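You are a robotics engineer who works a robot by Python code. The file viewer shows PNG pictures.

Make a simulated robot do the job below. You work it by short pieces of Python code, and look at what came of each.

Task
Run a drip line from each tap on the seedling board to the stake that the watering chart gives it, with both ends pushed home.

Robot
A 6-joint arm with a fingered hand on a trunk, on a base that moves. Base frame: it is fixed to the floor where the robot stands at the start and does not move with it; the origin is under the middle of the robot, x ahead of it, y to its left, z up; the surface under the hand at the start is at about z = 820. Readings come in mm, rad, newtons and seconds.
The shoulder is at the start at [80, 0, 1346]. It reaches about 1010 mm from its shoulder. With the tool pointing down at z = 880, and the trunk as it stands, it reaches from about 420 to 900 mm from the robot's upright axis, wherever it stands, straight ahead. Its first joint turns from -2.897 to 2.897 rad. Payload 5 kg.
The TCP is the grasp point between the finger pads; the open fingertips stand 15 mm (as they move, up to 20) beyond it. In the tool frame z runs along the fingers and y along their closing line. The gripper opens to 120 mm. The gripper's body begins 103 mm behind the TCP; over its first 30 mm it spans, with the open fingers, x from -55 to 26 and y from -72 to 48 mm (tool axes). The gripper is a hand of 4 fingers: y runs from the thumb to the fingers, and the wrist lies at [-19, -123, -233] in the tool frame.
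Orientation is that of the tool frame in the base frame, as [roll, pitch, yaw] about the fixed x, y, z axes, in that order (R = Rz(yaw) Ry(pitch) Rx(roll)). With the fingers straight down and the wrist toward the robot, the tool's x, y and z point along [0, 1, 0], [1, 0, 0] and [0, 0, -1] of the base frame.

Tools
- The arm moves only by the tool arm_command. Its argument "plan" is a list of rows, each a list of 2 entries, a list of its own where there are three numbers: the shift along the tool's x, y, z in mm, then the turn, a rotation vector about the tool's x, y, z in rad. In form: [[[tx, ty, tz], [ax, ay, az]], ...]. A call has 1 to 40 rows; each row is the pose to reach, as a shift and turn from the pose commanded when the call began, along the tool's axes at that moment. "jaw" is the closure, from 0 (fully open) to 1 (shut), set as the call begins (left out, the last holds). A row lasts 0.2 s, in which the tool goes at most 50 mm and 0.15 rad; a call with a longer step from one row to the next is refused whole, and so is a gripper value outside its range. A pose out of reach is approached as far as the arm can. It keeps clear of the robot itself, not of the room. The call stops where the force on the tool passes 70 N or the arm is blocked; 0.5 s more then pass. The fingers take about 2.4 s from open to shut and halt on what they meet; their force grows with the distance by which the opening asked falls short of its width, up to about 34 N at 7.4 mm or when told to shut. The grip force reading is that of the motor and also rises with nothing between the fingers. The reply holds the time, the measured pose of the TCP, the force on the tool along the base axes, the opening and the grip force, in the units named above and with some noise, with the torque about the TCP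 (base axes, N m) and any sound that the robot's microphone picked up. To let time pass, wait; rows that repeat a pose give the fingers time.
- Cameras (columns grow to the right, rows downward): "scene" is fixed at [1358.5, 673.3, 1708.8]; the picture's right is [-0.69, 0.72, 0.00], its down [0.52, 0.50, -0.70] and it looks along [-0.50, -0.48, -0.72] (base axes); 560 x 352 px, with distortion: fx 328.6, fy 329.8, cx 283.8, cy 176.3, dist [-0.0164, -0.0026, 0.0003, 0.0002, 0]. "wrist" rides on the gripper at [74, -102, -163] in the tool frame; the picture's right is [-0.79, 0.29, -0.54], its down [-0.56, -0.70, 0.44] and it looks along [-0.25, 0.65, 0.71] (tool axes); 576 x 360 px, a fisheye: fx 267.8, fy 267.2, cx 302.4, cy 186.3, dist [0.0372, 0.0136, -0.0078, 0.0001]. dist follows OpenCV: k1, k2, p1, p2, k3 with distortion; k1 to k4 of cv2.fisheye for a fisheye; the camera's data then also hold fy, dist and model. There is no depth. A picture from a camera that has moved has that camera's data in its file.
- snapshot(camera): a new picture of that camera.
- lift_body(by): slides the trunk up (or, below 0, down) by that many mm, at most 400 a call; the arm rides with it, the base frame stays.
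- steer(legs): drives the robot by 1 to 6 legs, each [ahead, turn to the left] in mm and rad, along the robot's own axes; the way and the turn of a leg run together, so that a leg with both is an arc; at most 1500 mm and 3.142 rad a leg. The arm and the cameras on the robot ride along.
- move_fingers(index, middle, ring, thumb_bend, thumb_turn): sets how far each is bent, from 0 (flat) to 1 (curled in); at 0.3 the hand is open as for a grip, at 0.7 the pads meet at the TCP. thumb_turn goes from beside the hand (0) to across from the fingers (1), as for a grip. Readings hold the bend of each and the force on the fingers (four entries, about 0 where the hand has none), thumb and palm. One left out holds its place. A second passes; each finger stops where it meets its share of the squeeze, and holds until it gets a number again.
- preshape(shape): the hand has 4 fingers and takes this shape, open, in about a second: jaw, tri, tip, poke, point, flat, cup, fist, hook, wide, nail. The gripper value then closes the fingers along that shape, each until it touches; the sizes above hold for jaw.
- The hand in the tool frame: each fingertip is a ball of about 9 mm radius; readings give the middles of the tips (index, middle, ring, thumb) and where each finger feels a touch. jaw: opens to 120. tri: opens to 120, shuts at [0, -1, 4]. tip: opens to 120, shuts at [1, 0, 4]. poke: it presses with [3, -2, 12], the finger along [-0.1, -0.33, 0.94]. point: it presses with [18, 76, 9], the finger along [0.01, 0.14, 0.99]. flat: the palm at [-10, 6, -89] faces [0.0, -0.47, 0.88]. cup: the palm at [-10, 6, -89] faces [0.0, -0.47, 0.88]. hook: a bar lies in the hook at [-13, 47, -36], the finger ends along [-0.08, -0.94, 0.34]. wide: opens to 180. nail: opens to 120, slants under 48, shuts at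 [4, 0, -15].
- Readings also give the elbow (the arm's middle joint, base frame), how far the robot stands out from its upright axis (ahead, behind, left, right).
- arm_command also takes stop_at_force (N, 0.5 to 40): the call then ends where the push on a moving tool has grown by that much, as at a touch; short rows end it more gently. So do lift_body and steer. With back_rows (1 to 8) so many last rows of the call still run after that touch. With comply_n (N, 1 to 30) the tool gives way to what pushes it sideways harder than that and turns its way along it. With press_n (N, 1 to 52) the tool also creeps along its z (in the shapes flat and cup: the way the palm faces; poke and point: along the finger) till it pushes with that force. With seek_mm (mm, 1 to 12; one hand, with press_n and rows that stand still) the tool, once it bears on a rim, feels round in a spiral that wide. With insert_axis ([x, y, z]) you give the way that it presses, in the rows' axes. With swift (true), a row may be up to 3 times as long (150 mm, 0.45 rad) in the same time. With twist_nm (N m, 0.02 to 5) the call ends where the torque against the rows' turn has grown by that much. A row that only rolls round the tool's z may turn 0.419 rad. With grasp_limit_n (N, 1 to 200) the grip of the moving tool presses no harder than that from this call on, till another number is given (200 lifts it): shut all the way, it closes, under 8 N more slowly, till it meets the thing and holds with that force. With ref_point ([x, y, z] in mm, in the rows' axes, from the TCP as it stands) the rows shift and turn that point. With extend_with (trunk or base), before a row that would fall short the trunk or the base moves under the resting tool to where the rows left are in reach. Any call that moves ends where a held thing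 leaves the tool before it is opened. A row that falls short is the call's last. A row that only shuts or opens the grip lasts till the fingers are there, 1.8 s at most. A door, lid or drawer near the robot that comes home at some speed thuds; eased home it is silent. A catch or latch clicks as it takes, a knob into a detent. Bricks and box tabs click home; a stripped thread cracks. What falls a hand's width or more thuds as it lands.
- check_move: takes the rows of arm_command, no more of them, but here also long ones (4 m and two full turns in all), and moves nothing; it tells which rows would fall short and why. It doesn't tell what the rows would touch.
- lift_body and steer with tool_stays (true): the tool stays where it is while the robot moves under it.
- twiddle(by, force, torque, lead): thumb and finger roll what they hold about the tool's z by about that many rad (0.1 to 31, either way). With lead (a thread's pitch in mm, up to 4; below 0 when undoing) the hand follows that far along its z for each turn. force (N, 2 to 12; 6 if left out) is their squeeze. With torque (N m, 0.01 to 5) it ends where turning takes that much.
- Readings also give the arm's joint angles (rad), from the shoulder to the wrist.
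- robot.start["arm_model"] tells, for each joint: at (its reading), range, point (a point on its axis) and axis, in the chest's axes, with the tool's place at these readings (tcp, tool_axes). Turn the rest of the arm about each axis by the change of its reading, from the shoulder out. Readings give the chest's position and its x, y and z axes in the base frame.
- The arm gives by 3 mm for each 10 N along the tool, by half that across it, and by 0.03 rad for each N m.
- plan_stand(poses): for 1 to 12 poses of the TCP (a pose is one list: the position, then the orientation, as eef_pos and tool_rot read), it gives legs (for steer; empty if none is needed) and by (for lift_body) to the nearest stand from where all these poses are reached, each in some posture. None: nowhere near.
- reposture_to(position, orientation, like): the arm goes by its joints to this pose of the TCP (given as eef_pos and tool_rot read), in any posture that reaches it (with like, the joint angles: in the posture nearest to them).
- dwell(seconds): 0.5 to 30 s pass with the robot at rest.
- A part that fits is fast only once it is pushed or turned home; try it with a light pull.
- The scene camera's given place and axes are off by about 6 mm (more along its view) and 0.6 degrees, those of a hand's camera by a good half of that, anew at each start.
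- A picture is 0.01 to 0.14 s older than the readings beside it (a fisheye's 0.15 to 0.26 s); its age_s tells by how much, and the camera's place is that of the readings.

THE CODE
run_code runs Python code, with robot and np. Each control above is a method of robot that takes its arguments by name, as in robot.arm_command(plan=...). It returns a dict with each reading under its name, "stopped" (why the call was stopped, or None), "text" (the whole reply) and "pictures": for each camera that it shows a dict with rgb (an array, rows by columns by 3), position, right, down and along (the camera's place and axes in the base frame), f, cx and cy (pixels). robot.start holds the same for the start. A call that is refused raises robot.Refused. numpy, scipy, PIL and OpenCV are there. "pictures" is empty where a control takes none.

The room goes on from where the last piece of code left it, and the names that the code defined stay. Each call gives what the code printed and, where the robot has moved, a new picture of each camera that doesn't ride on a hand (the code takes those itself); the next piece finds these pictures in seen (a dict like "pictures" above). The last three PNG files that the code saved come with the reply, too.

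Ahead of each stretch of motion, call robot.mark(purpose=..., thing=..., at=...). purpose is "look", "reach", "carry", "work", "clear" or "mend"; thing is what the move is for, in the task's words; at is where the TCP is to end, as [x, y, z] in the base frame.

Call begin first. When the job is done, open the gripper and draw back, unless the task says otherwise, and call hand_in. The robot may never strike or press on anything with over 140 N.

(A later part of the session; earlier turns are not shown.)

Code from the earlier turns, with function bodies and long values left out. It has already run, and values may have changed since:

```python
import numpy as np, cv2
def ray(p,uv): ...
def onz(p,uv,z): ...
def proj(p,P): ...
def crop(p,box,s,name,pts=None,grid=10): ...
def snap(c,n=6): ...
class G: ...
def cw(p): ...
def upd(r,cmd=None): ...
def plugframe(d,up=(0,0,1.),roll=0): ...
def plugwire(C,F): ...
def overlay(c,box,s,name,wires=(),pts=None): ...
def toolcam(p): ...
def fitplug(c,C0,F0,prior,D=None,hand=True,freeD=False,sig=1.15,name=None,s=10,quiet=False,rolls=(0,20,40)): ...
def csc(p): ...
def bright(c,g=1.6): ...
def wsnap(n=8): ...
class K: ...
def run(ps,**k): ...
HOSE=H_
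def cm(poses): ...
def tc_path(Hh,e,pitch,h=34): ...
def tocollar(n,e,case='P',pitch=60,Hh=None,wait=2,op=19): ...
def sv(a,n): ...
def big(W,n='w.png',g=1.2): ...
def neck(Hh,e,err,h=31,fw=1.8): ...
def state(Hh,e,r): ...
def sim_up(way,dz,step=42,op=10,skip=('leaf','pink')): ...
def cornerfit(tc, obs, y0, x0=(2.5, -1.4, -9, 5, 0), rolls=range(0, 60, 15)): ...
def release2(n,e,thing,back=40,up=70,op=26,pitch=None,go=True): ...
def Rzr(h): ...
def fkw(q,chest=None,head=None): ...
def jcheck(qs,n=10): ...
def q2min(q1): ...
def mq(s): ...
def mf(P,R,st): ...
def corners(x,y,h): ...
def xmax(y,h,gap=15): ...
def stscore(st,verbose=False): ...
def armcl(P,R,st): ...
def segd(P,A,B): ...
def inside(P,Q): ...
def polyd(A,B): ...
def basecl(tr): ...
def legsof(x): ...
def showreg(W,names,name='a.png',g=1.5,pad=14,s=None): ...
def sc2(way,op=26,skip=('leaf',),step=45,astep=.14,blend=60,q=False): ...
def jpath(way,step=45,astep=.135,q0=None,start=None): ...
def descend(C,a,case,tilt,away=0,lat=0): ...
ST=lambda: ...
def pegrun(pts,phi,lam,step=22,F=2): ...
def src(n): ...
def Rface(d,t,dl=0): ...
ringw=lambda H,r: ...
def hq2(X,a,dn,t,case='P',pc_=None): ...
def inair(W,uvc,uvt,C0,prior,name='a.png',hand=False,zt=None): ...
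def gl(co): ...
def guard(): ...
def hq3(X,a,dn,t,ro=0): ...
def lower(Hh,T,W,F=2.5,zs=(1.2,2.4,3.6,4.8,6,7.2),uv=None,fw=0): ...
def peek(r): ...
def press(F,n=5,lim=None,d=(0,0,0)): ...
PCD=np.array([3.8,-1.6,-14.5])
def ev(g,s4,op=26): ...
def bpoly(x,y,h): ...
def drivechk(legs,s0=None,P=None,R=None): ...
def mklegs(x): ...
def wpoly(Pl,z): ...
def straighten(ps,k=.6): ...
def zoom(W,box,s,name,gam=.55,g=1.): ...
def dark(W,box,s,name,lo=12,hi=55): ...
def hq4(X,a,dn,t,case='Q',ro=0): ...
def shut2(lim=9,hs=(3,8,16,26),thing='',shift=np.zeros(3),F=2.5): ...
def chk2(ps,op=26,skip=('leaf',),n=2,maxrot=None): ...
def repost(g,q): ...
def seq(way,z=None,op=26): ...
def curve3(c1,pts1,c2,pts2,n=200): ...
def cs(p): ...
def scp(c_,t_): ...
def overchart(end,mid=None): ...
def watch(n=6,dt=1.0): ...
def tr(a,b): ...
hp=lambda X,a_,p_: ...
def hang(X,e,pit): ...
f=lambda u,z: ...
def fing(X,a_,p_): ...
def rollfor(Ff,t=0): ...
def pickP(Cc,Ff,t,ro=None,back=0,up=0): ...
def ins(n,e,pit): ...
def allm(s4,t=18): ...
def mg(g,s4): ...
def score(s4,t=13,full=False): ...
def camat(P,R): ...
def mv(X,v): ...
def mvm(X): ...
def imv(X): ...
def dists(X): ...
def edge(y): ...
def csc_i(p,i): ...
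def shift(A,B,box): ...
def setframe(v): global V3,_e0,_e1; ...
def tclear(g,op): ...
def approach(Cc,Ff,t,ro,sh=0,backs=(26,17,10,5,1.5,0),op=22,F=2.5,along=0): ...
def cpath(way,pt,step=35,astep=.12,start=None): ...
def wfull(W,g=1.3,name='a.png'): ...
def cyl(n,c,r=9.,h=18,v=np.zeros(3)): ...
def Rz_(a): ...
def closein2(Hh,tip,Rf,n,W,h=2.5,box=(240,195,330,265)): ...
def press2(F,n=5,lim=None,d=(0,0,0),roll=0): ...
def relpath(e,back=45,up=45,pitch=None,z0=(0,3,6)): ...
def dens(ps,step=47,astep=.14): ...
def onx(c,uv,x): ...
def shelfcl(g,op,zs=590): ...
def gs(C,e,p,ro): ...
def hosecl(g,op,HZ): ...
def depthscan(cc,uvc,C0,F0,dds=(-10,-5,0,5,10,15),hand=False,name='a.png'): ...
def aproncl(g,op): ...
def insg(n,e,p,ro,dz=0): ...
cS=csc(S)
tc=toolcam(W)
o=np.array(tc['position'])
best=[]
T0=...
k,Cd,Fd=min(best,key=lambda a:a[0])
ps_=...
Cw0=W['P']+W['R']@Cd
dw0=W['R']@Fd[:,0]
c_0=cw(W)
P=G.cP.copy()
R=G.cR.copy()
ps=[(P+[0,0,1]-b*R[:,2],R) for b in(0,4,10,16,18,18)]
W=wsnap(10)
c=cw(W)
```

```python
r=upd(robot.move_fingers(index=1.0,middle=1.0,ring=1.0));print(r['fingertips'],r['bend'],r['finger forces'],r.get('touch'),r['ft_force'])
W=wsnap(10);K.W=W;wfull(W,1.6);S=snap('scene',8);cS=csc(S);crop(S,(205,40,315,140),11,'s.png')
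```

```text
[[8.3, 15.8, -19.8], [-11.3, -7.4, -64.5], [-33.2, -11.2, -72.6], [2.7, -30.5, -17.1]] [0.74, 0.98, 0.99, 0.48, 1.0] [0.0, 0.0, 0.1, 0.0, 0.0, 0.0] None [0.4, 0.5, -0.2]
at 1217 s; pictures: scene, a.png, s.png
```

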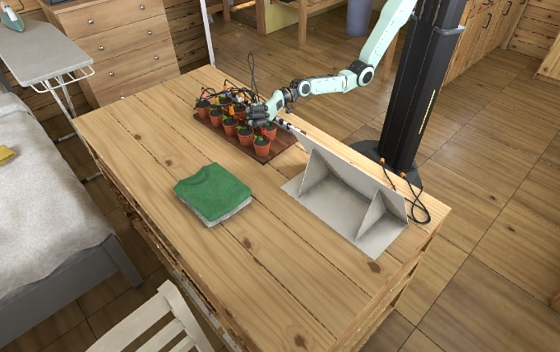

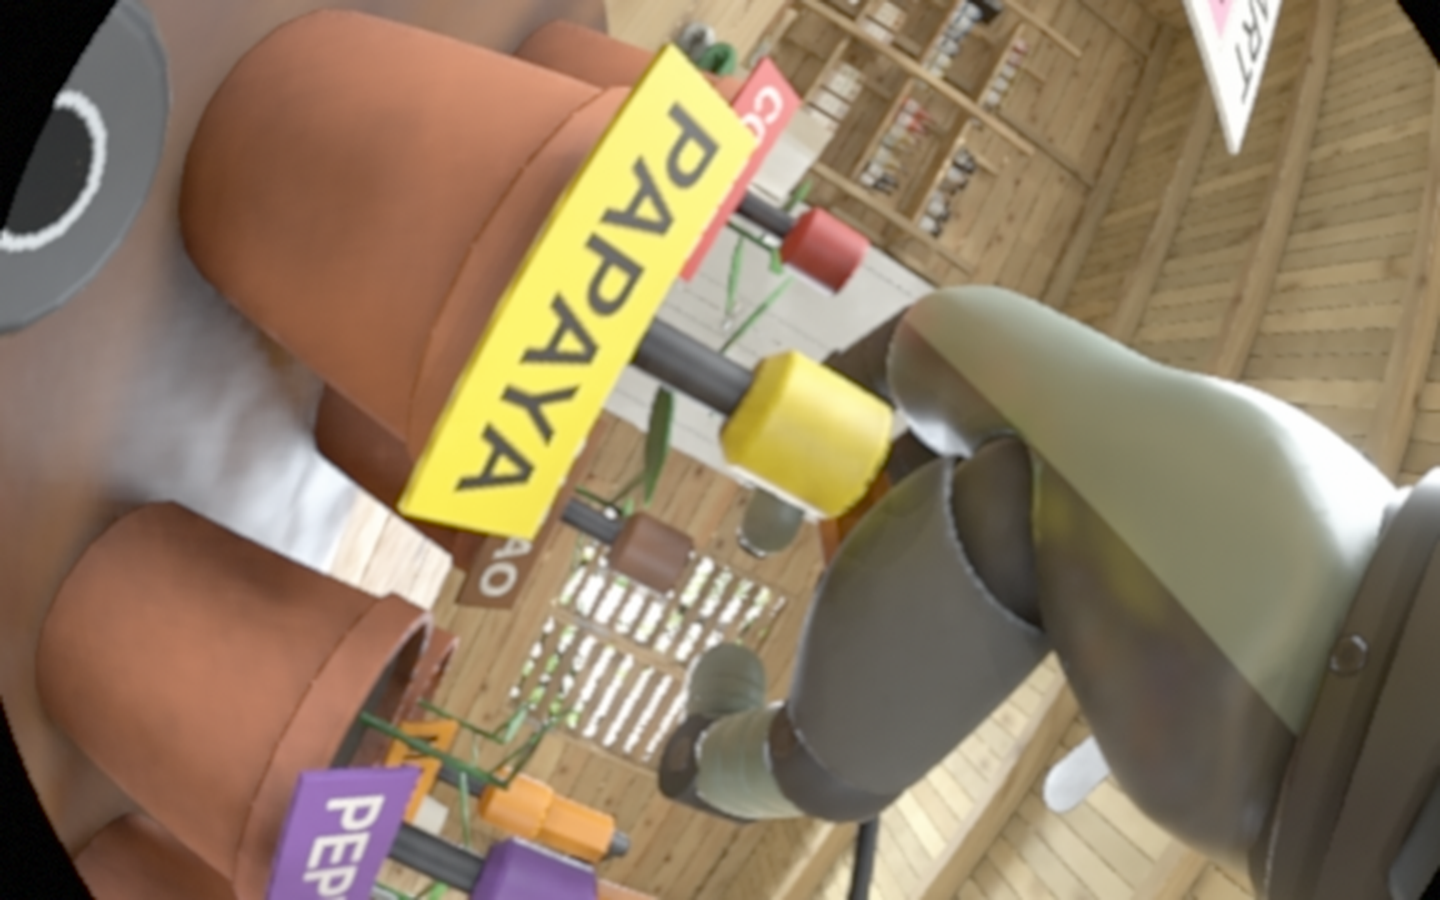

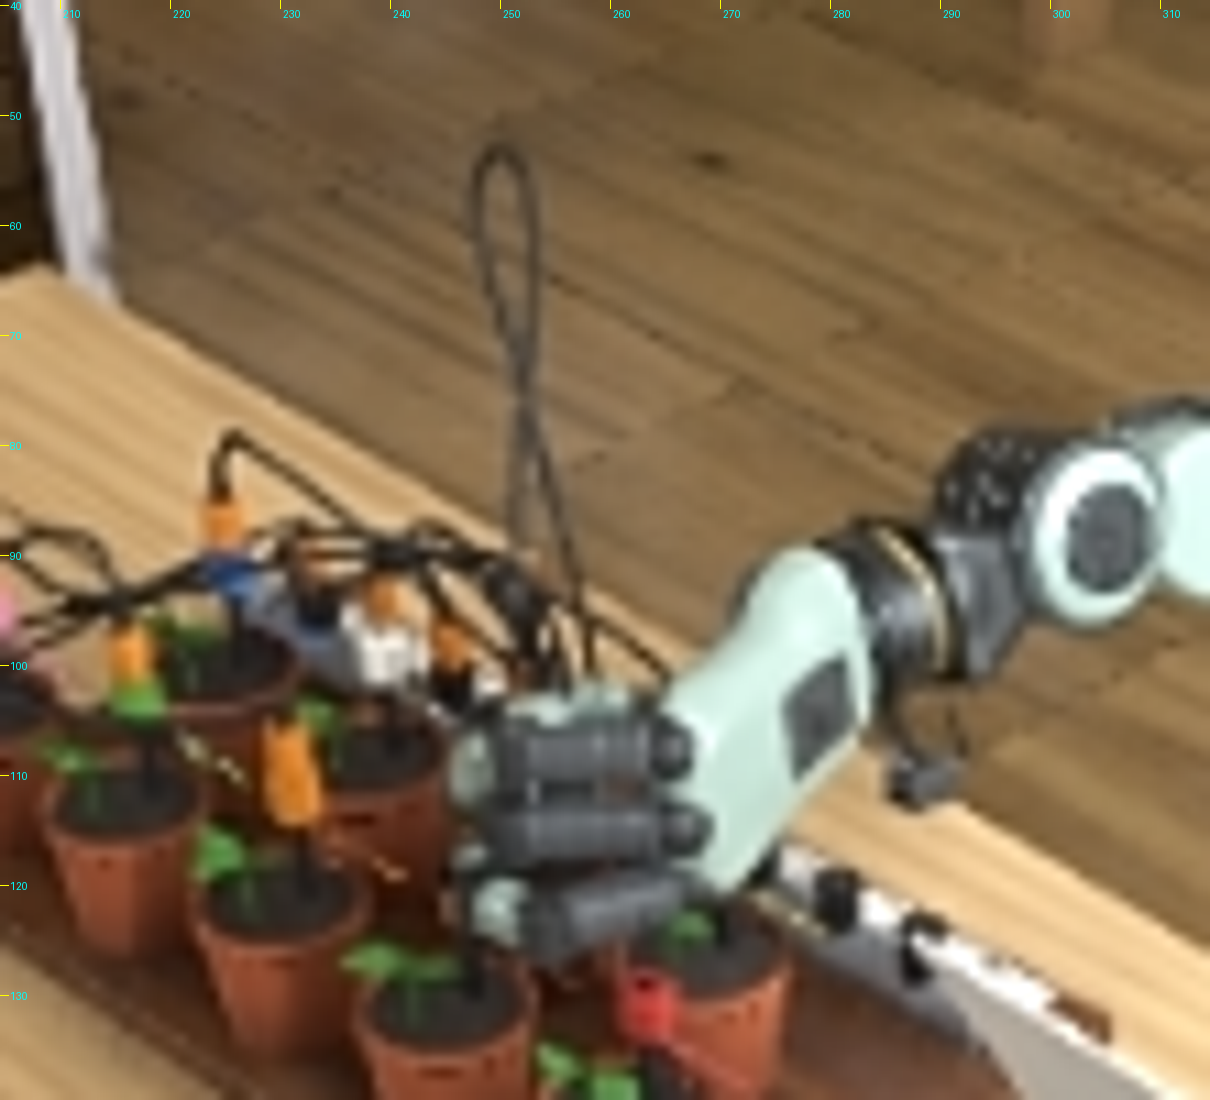

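```python
r=upd(robot.dwell(seconds=1.0));print(r['fingertips'],r['bend'],r['finger forces'],r.get('touch'),r['ft_force'])
W=wsnap(10);K.W=W;crop(bright(W,1.8),(260,130,400,360),5,'w.png')
```

```text
[[9.5, 4.9, -28.7], [-12.3, -8.1, -68.2], [-33.1, -11.9, -74.6], [2.7, -30.5, -17.1]] [0.8, 1.0, 1.0, 0.48, 1.0] [0.1, 0.0, 0.0, 0.0, 0.0, 0.0] None [-0.7, -0.3, 0.2]
at 1218 s; pictures: scene, w.png
```

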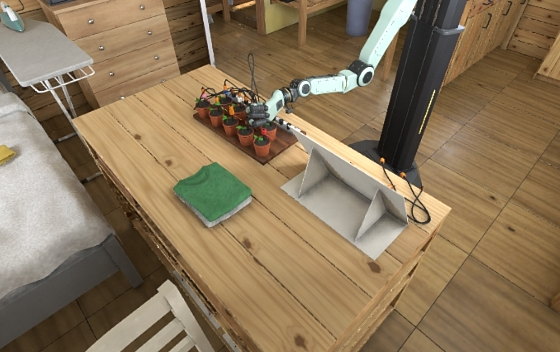

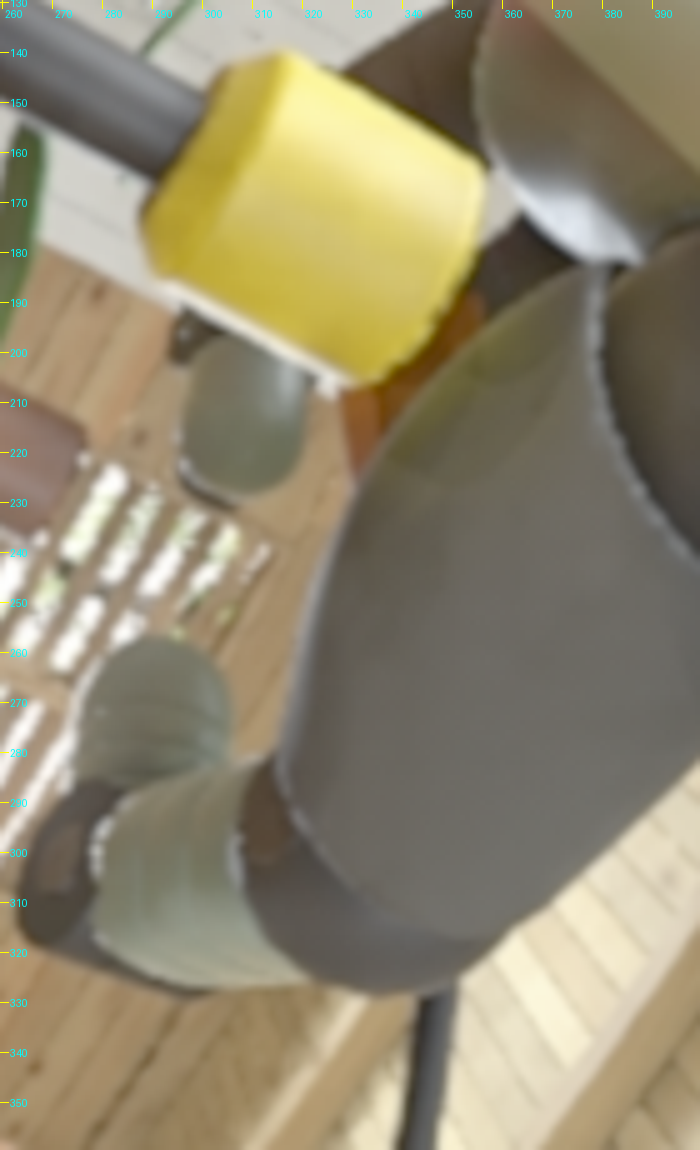

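```python
r=upd(robot.dwell(seconds=3.0));print(r['fingertips'],r['bend'],r['finger forces'],r.get('touch'),r['ft_force'])
W=wsnap(10);K.W=W;crop(bright(W,1.8),(260,130,400,360),5,'w.png')
```

```text
[[7.3, -11.6, -61.8], [-12.3, -8.1, -68.2], [-33.1, -11.9, -74.6], [2.7, -30.5, -17.1]] [0.97, 1.0, 1.0, 0.48, 1.0] [0.4, 0.1, 0.1, 0.1, 0.0, 0.0] None [-0.5, 0.0, -0.2]
at 1221 s; pictures: scene, w.png
```

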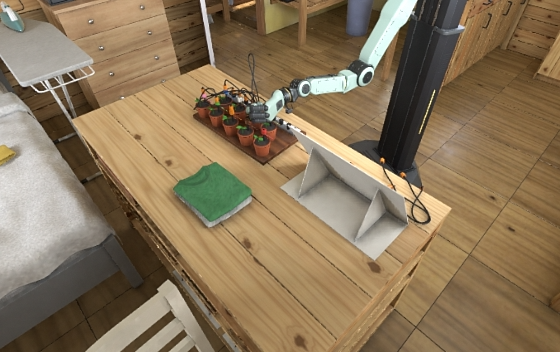

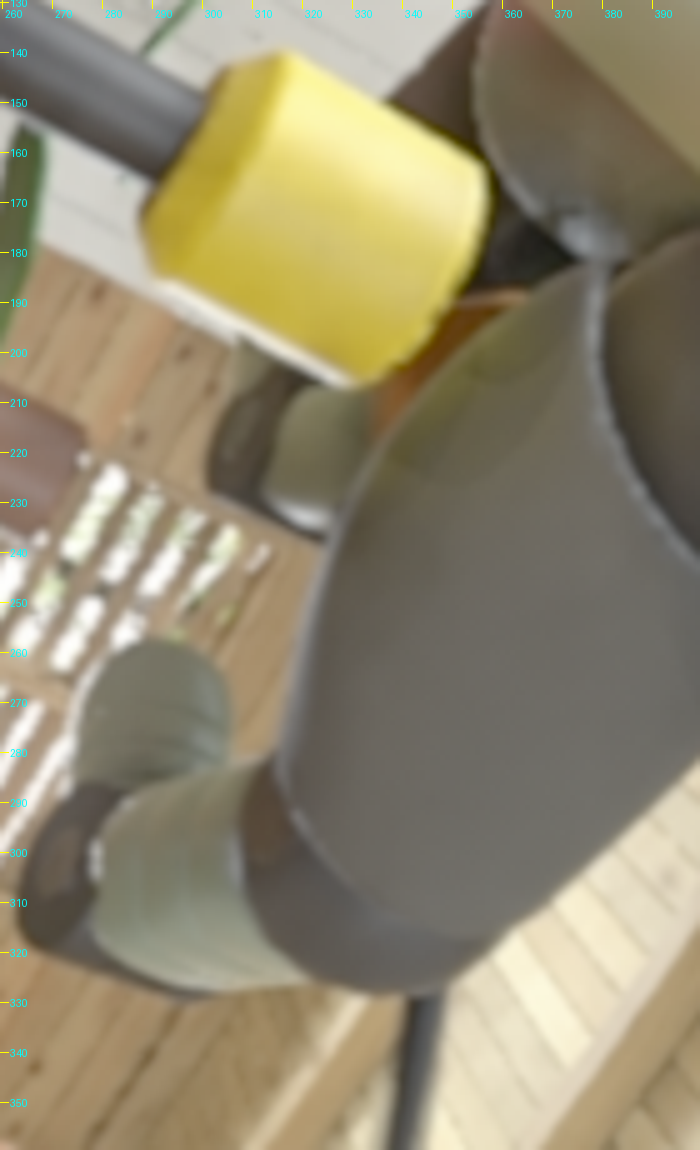

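```python
X0=G.cP+G.cR@PCD
way=[gs(X0+[-4,4,22],-45,9,2),gs((625,-125,1030),-45,14,0),gs((540,-70,1075),-45,16,0)]
ps=dens(cpath(way,PCD,step=26));ps.append(ps[-1]);assert chk2(ps,20,('leaf',))
robot.mark(purpose='mend',thing='slipped plug of the line from tap 4, to the front edge for a new grip',at=ps[-1][0].round().tolist())
r=run(ps);print(r['fingertips'],r['bend'],r['finger forces'])
W=wsnap(10);K.W=W;wfull(W,1.4);S=snap('scene',8);cS=csc(S);crop(S,(205,30,335,140),10,'s.png')
```

```text
turn 0.18 net 0.17 way 210 q7 -1.72..-1.37
rows 12 marg 0.46 maxdq 0.11 [(26.1, 'brown', 'hand', 0), (29.8, 'yellow', 'hand', 0)] ok
t 1224.3 P [550.3, -77.9, 1074.1] F [1.4, 0.0, -0.1] w 42.1 ff 0.0 0.2 [] 
[[8.1, -6.4, -68.1], [-12.3, -8.1, -68.2], [-33.1, -11.9, -74.6], [2.7, -30.5, -17.1]] [1.0, 1.0, 1.0, 0.48, 0.98] [0.0, 0.2, 0.1, 0.0, 0.2, 0.0]
at 1224 s; pictures: scene, a.png, s.png
```

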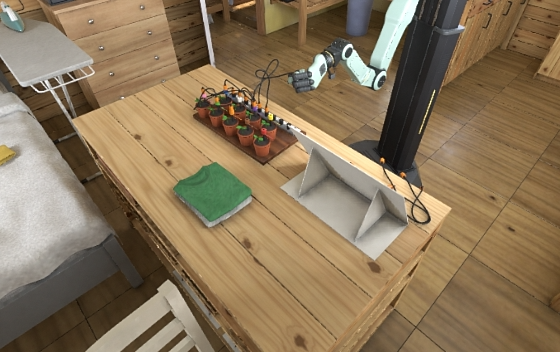

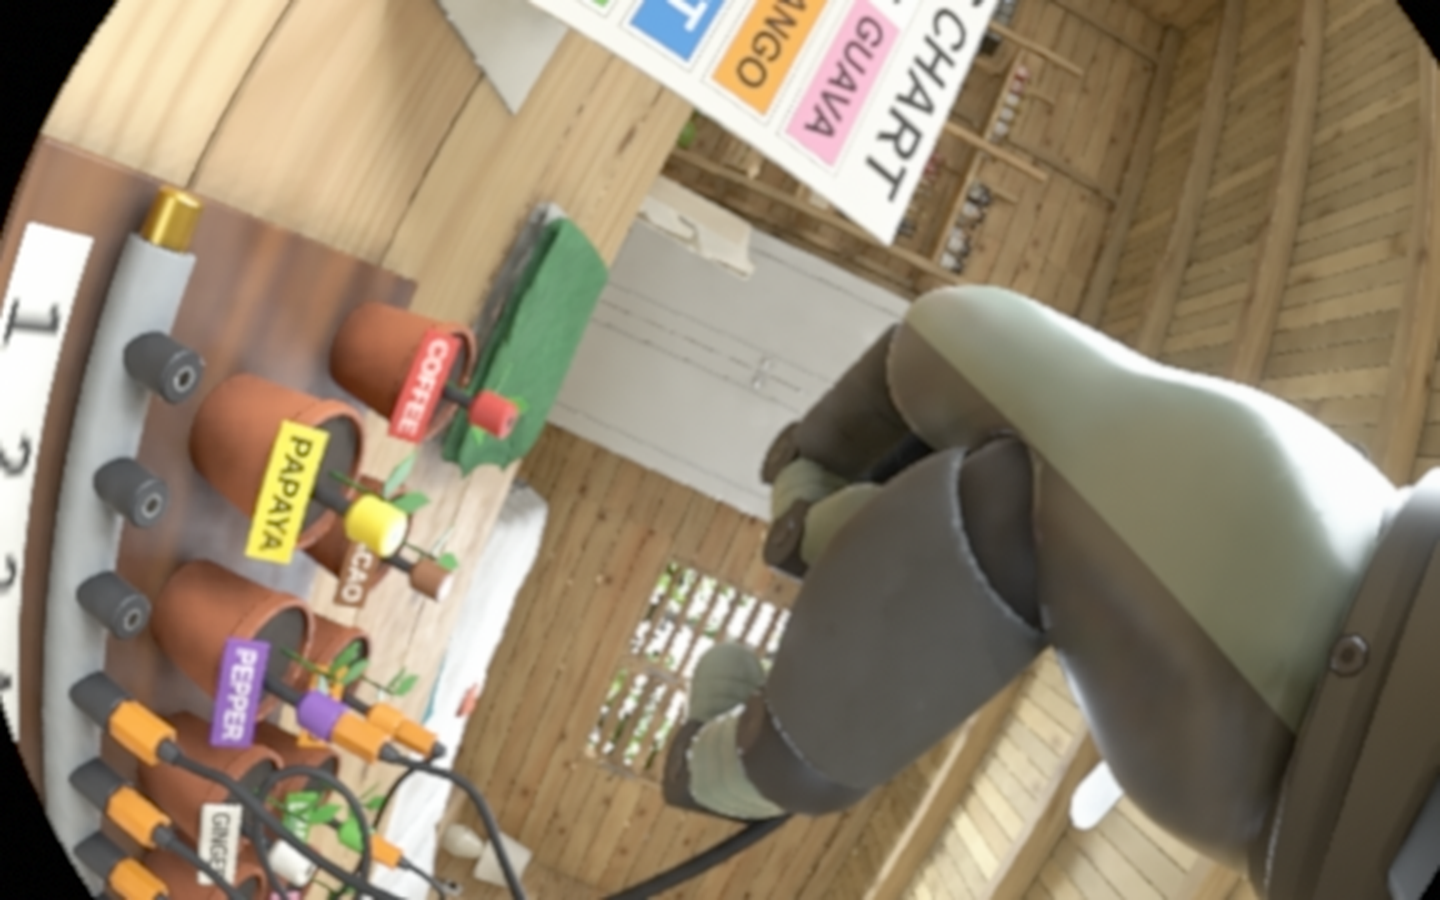

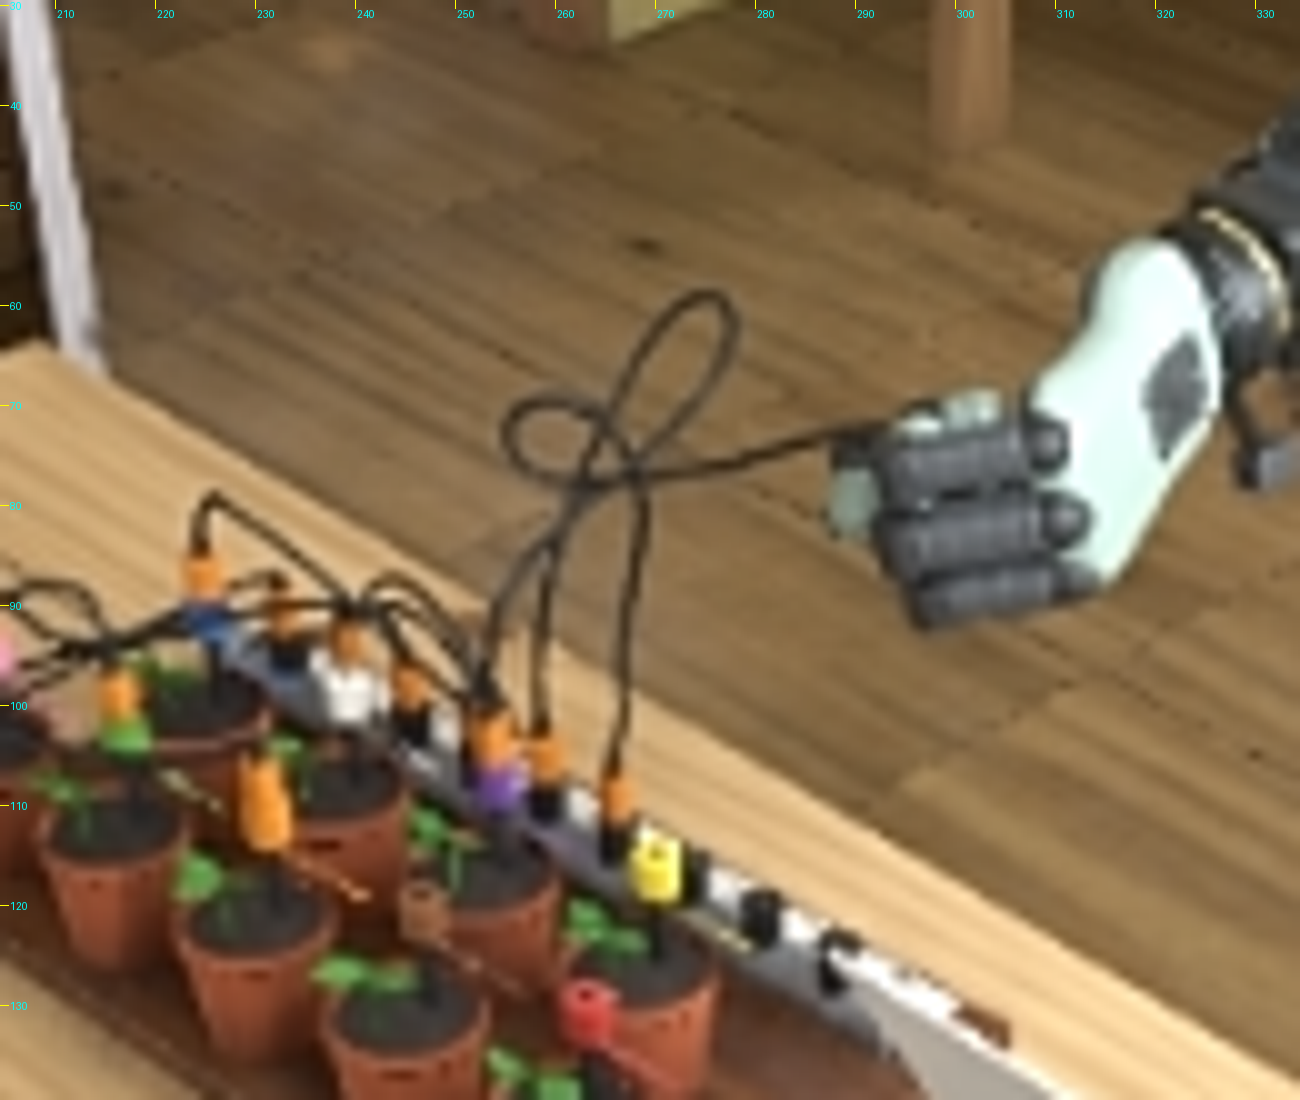

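```python
for nm,uv in(('head',(276,59)),('neck',(265,76)),('Gloop',(255,73)),('Gleg',(269,80)),('Apurple',(256,86))):
    print(nm,[onz(cS,uv,z).round().tolist() for z in(980,1020,1060,1100)])
c=cw(W)
print(curve3(c,np.array([(170,752),(230,785),(290,850),(370,890)])/2.5,cS,[(266.3,106),(267,97),(268,87),(269,79),(267,74),(262,70),(257,70)]))
print(curve3(c,np.array([(400,760),(450,778),(490,820),(517,895)])/2.5,cS,[(253.5,99),(254,91),(256,86.5),(260,82.5),(264,78),(270,74),(276,67)]))
print(curve3(c,np.array([(780,822),(720,855),(660,882),(620,897)])/2.5,cS,[(291,72),(285,73),(277,76),(268,77.5),(260,77.5),(255,75)]))
print(HOSE['A'][::max(1,len(HOSE['A'])//8)].round())
```

```text
head [[283.0, -390.0, 980.0], [342.0, -332.0, 1020.0], [401.0, -275.0, 1060.0], [460.0, -217.0, 1100.0]]
neck [[435.0, -312.0, 980.0], [486.0, -259.0, 1020.0], [537.0, -205.0, 1060.0], [587.0, -152.0, 1100.0]]
Gloop [[447.0, -365.0, 980.0], [497.0, -309.0, 1020.0], [547.0, -253.0, 1060.0], [597.0, -196.0, 1100.0]]
Gleg [[448.0, -274.0, 980.0], [498.0, -223.0, 1020.0], [548.0, -171.0, 1060.0], [598.0, -120.0, 1100.0]]
Apurple [[522.0, -280.0, 980.0], [568.0, -228.0, 1020.0], [614.0, -176.0, 1060.0], [660.0, -125.0, 1100.0]]
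[[(np.float64(0.4), [525, -218, 912])], [(np.float64(0.3), [525, -213, 941])], [(np.float64(0.2), [517, -216, 973])], [(np.float64(0.0), [516, -211, 1004])]]
[[(np.float64(0.3), [595, -219, 978])], [(np.float64(0.4), [595, -215, 1002])], [(np.float64(0.2), [583, -215, 1025])], [(np.float64(0.1), [544, -210, 1048])]]
[[(np.float64(2.2), [492, -106, 1096])], [(np.float64(0.1), [490, -120, 1088])], [(np.float64(0.1), [495, -138, 1080])], [(np.float64(0.0), [497, -149, 1073]), (np.float64(9.1), [578, -218, 1081])]]
[[ 524. -266.  912.]
 [ 506. -278.  961.]
 [ 491. -289. 1012.]
 [ 481. -297. 1063.]
 [ 502. -282. 1111.]
 [ 537. -259. 1109.]
 [ 571. -236. 1079.]
 [ 583. -227. 1027.]]
at 1224 s; pictures: none, as the robot has not moved
```

```python
for X,e_ in(((440,-140,1150),-50),((350,-250,1165),-55),((310,-310,1140),-55),((320,-200,1040),-55),((350,0,930),-55),((365,170,830),-50)):
    print(X,seq([gs(X,e_+de,p,0) for de in(-15,0,15) for p in(15,30)],None,20))
```

```text
(440, -140, 1150) [(0.19, -1.3, -1.2, 143), (0.21, -1.7, -1.2, 142), (0.14, -1.3, -1.4, 141), (0.18, -1.7, -1.3, 141), (0.16, -1.4, -1.6, 136), (0.22, -1.7, -1.4, 135)]
(350, -250, 1165) [(0.03, -1.4, -1.4, 128), (0.06, -1.8, -1.2, 128), (0.02, -1.5, -1.5, 136), (0.08, -1.8, -1.3, 136), (0.1, -1.5, -1.7, 145), (0.16, -1.8, -1.4, 144)]
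(310, -310, 1140) [(0.04, -1.3, -1.5, 140), (0.07, -1.7, -1.3, 142), (0.08, -1.4, -1.7, 151), (0.13, -1.7, -1.4, 151), (0.19, -1.5, -1.8, 158), (0.24, -1.8, -1.6, 158)]
(320, -200, 1040) [(0.07, -1.0, -1.2, 160), (0.03, -1.4, -1.2, 158), (0.05, -1.0, -1.6, 168), (0.03, -1.4, -1.4, 168), (0.11, -1.2, -2.0, 173), (0.1, -1.5, -1.7, 173)]
(350, 0, 930) [(0.16, -1.2, -0.4, 130), (0.17, -1.3, -0.5, 130), (-0.03, -0.8, -0.6, 136), (0.04, -1.1, -0.8, 137), (-0.12, -0.6, -1.2, 142), (-0.01, -1.0, -1.3, 142)]
(365, 170, 830) [(0.48, -1.3, -0.0, 171), (0.46, -1.3, -0.1, 171), (0.33, -1.0, -0.1, 184), (0.31, -1.0, -0.3, 183), (0.16, -0.6, -0.3, 192), (0.16, -0.8, -0.6, 191)]
at 1224 s; pictures: none, as the robot has not moved
```

```python
way=[gs((505,-135,1150),-42,14,0),gs((455,-245,1215),-36,12,0),gs((425,-310,1215),-32,14,0)]
print(seq(way,None,20))
ps=dens(cpath(way,PCD,step=28));ps.append(ps[-1]);assert chk2(ps,20,('leaf',))
r=run(ps);print(r['fingertips'],r['bend'],r['finger forces'])
W=wsnap(10);K.W=W;wfull(W,1.4);S=snap('scene',8);cS=csc(S);crop(S,(205,10,335,130),10,'s.png')
```

```text
[(0.32, -1.2, -1.5, 112), (0.33, -1.4, -1.7, 100), (0.44, -1.5, -1.8, 103)]
turn 0.25 net 0.23 way 313 q7 -1.78..-1.40
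rows 15 marg 0.29 maxdq 0.09 [(97.0, 'h_A', 'hand', 7), (99.0, 'table', 'hand', 0)] ok
t 1227.5 P [436.4, -315.0, 1216.1] F [-0.4, -0.1, 0.1] w 42.1 ff 0.0 0.1 ['heard: thud'] 
[[8.1, -6.4, -68.1], [-12.3, -8.1, -68.2], [-33.1, -11.9, -74.6], [2.7, -30.5, -17.1]] [1.0, 1.0, 1.0, 0.48, 0.98] [0.0, 0.0, 0.1, 0.0, 0.1, 0.1]
at 1228 s; pictures: scene, a.png, s.png
```

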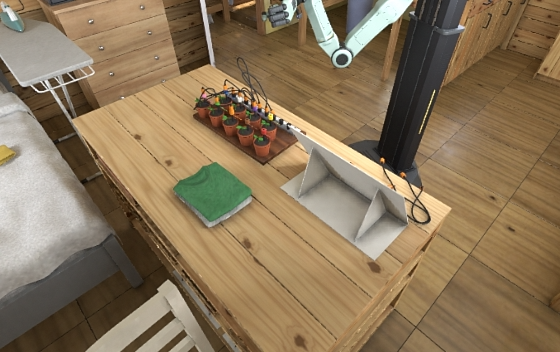

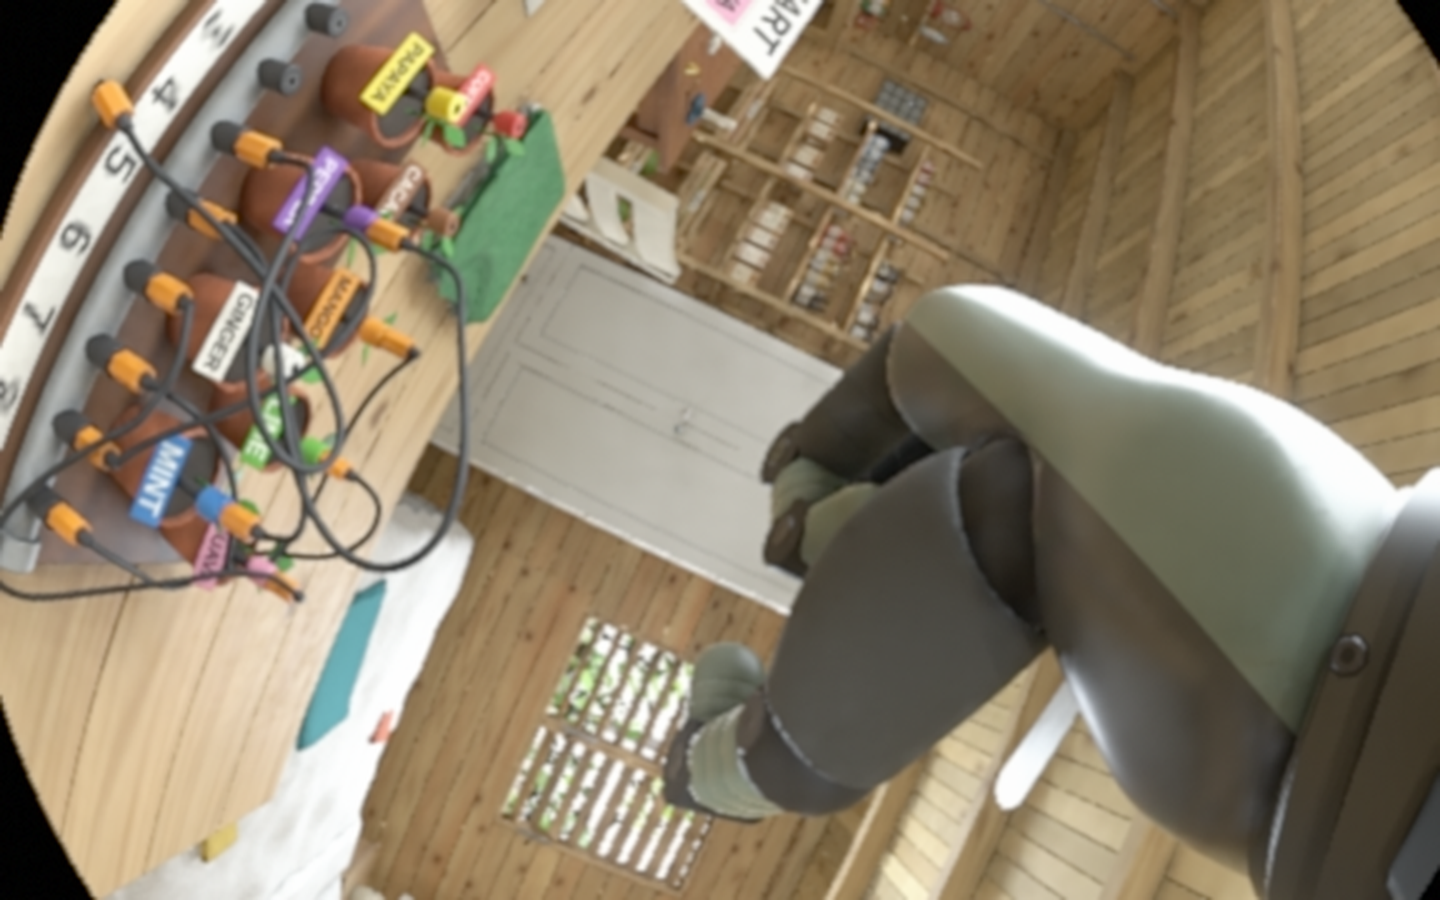

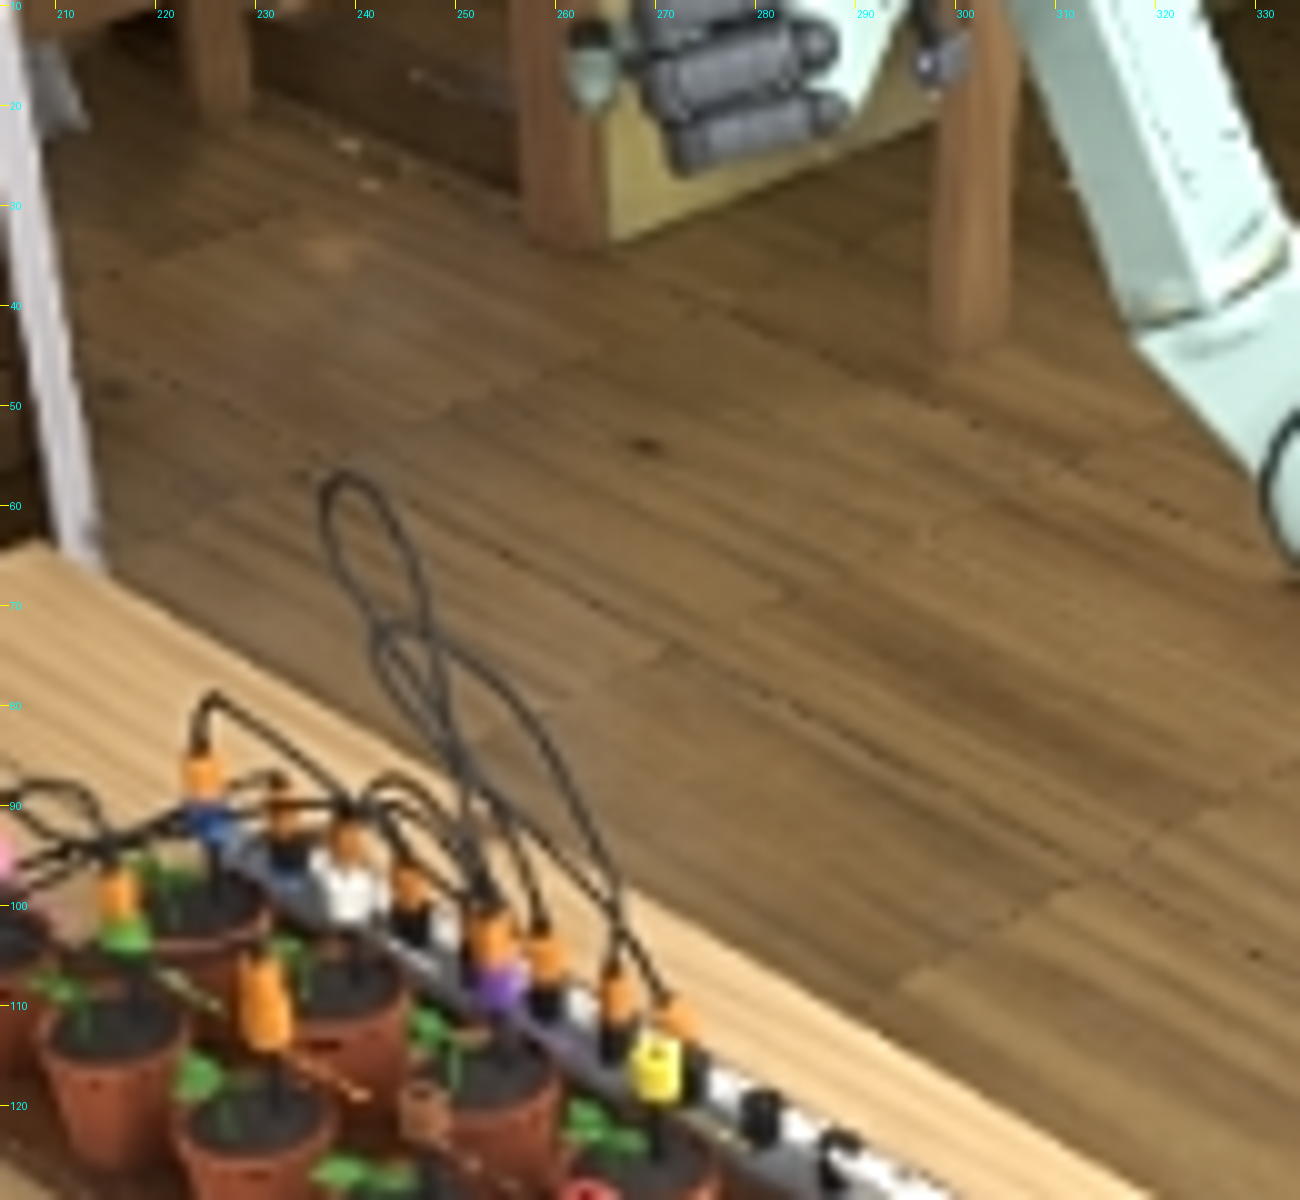

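```python
c=cw(W);W_top=W
crop(bright(W,1.3),(0,10,200,250),6,'w.png')
crop(bright(W,1.2),(25,20,85,85),14,'a.png')
print(tr((272.3,111.5),(45,41)),tr((270.8,108.5),(52,52)))
```

```text
(array([ 464.41, -245.4 ,  836.87]), [array([-0.27, -0.07]), array([ 0.01, -1.02])]) (array([ 470.63, -251.32,  854.54]), [array([-0.74, -0.23]), array([-0.02, -2.82])])
at 1228 s; pictures: w.png, a.png
```

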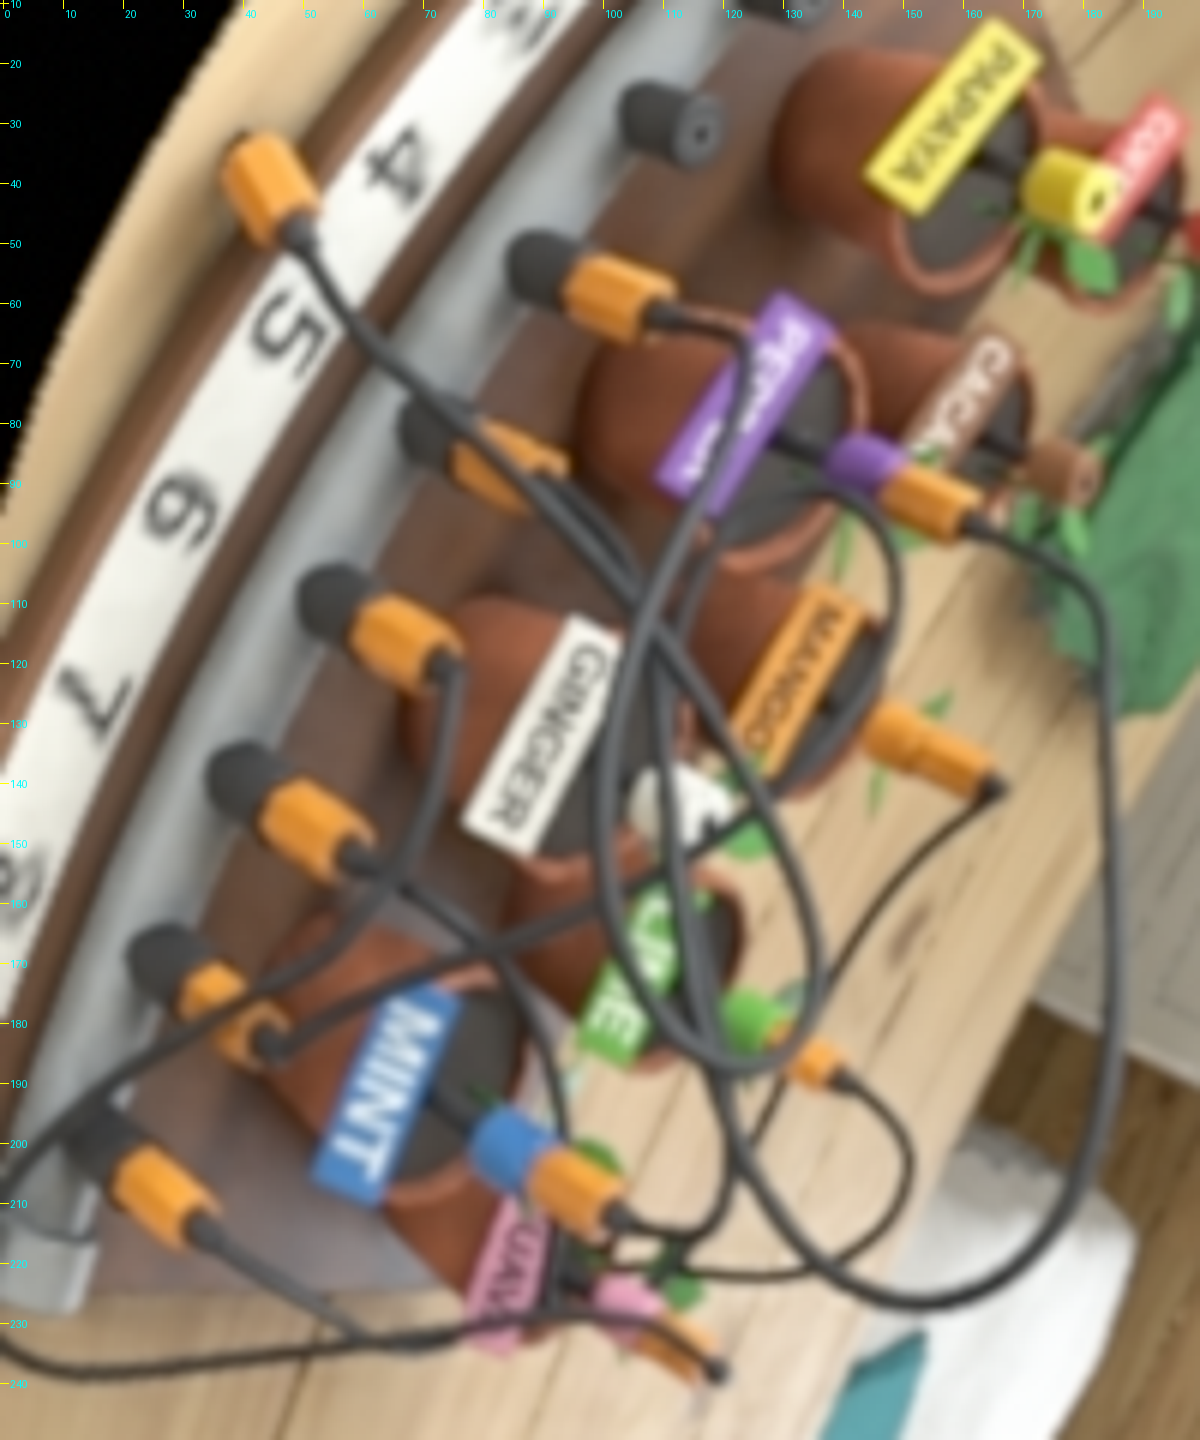

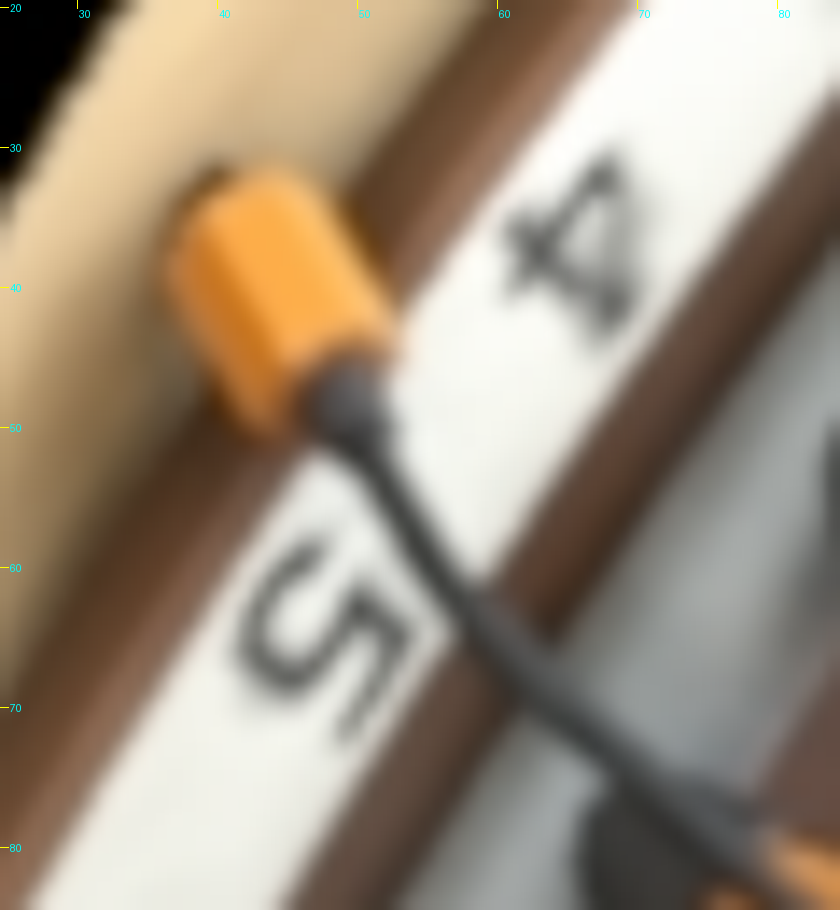

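```python
best=[]
for d0 in([-.2,.4,-.9],[0,.6,-.8],[-.4,.3,-.85]):
    d0=np.array(d0)/np.linalg.norm(d0);C0=onz(c,(44.5,40.5),822.5-20.5*d0[2])
    C,F,k=fitplug(c,C0,plugframe(d0,up=(1.,0,0)),lambda C,F:np.array([((C+20.5*F[:,0])[2]-822.3)/.5]),name='a.png',quiet=True,sig=1.25,rolls=(0,30),s=12,hand=False)
    print(round(k,3),C.round(1),F[:,0].round(2),proj(cS,C).round(1));best.append((k,C,F))
k,Cg,Fg=min(best,key=lambda a:a[0])
pw=[(52,53),(58,63),(66,71),(75,79),(88,91),(100,104),(110,116),(122,135),(131,152),(136,168),(133,182),(124,187)]
psn=[(271,109),(267,103.5),(262,97),(257,92),(252,87.5),(247,81),(243.5,76),(242.5,73.5),(244,72.5),(248,73.5)]
for a,b in zip(pw,curve3(c,pw,cS,psn)): print(a,b)
for uv in[(51.5,45),(40,62),(65,25),(25,85)]: print(onz(c,uv,835).round(1))
for uv in[(48,35),(38,48),(58,22),(22,72)]: print(onz(c,uv,820.5).round(1))
crop(S,(235,65,285,120),20,'s.png')
```

```text
0.095 [ 463.9 -247.7  840.1] [-0.32  0.38 -0.87] [271.7 110.6]
0.169 [ 463.9 -247.7  840.1] [-0.32  0.38 -0.87] [271.7 110.6]
0.098 [ 463.8 -247.7  840.1] [-0.32  0.38 -0.87] [271.7 110.6]
(52, 53) [(np.float64(0.4), [470, -256, 861])]
(58, 63) [(np.float64(0.4), [476, -263, 875])]
(66, 71) [(np.float64(0.3), [483, -266, 890])]
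(75, 79) [(np.float64(0.1), [491, -269, 905])]
(88, 91) [(np.float64(0.4), [502, -274, 925])]
(100, 104) [(np.float64(0.5), [514, -280, 943])]
(110, 116) [(np.float64(0.1), [525, -286, 959])]
(122, 135) [(np.float64(0.1), [537, -300, 981])]
(131, 152) [(np.float64(0.5), [543, -313, 1001])]
(136, 168) [(np.float64(0.5), [546, -327, 1016]), (np.float64(0.1), [528, -326, 1026])]
(133, 182) [(np.float64(2.0), [538, -342, 1024])]
(124, 187) [(np.float64(3.7), [532, -351, 1019])]
[ 479.5 -244.3  835. ]
[ 479.  -270.9  835. ]
[ 478.3 -212.7  835. ]
[ 477.1 -305.8  835. ]
[ 474.3 -235.   820.5]
[ 472.8 -256.5  820.5]
[ 475.  -213.   820.5]
[ 471.3 -293.6  820.5]
at 1228 s; pictures: a.png, s.png
```

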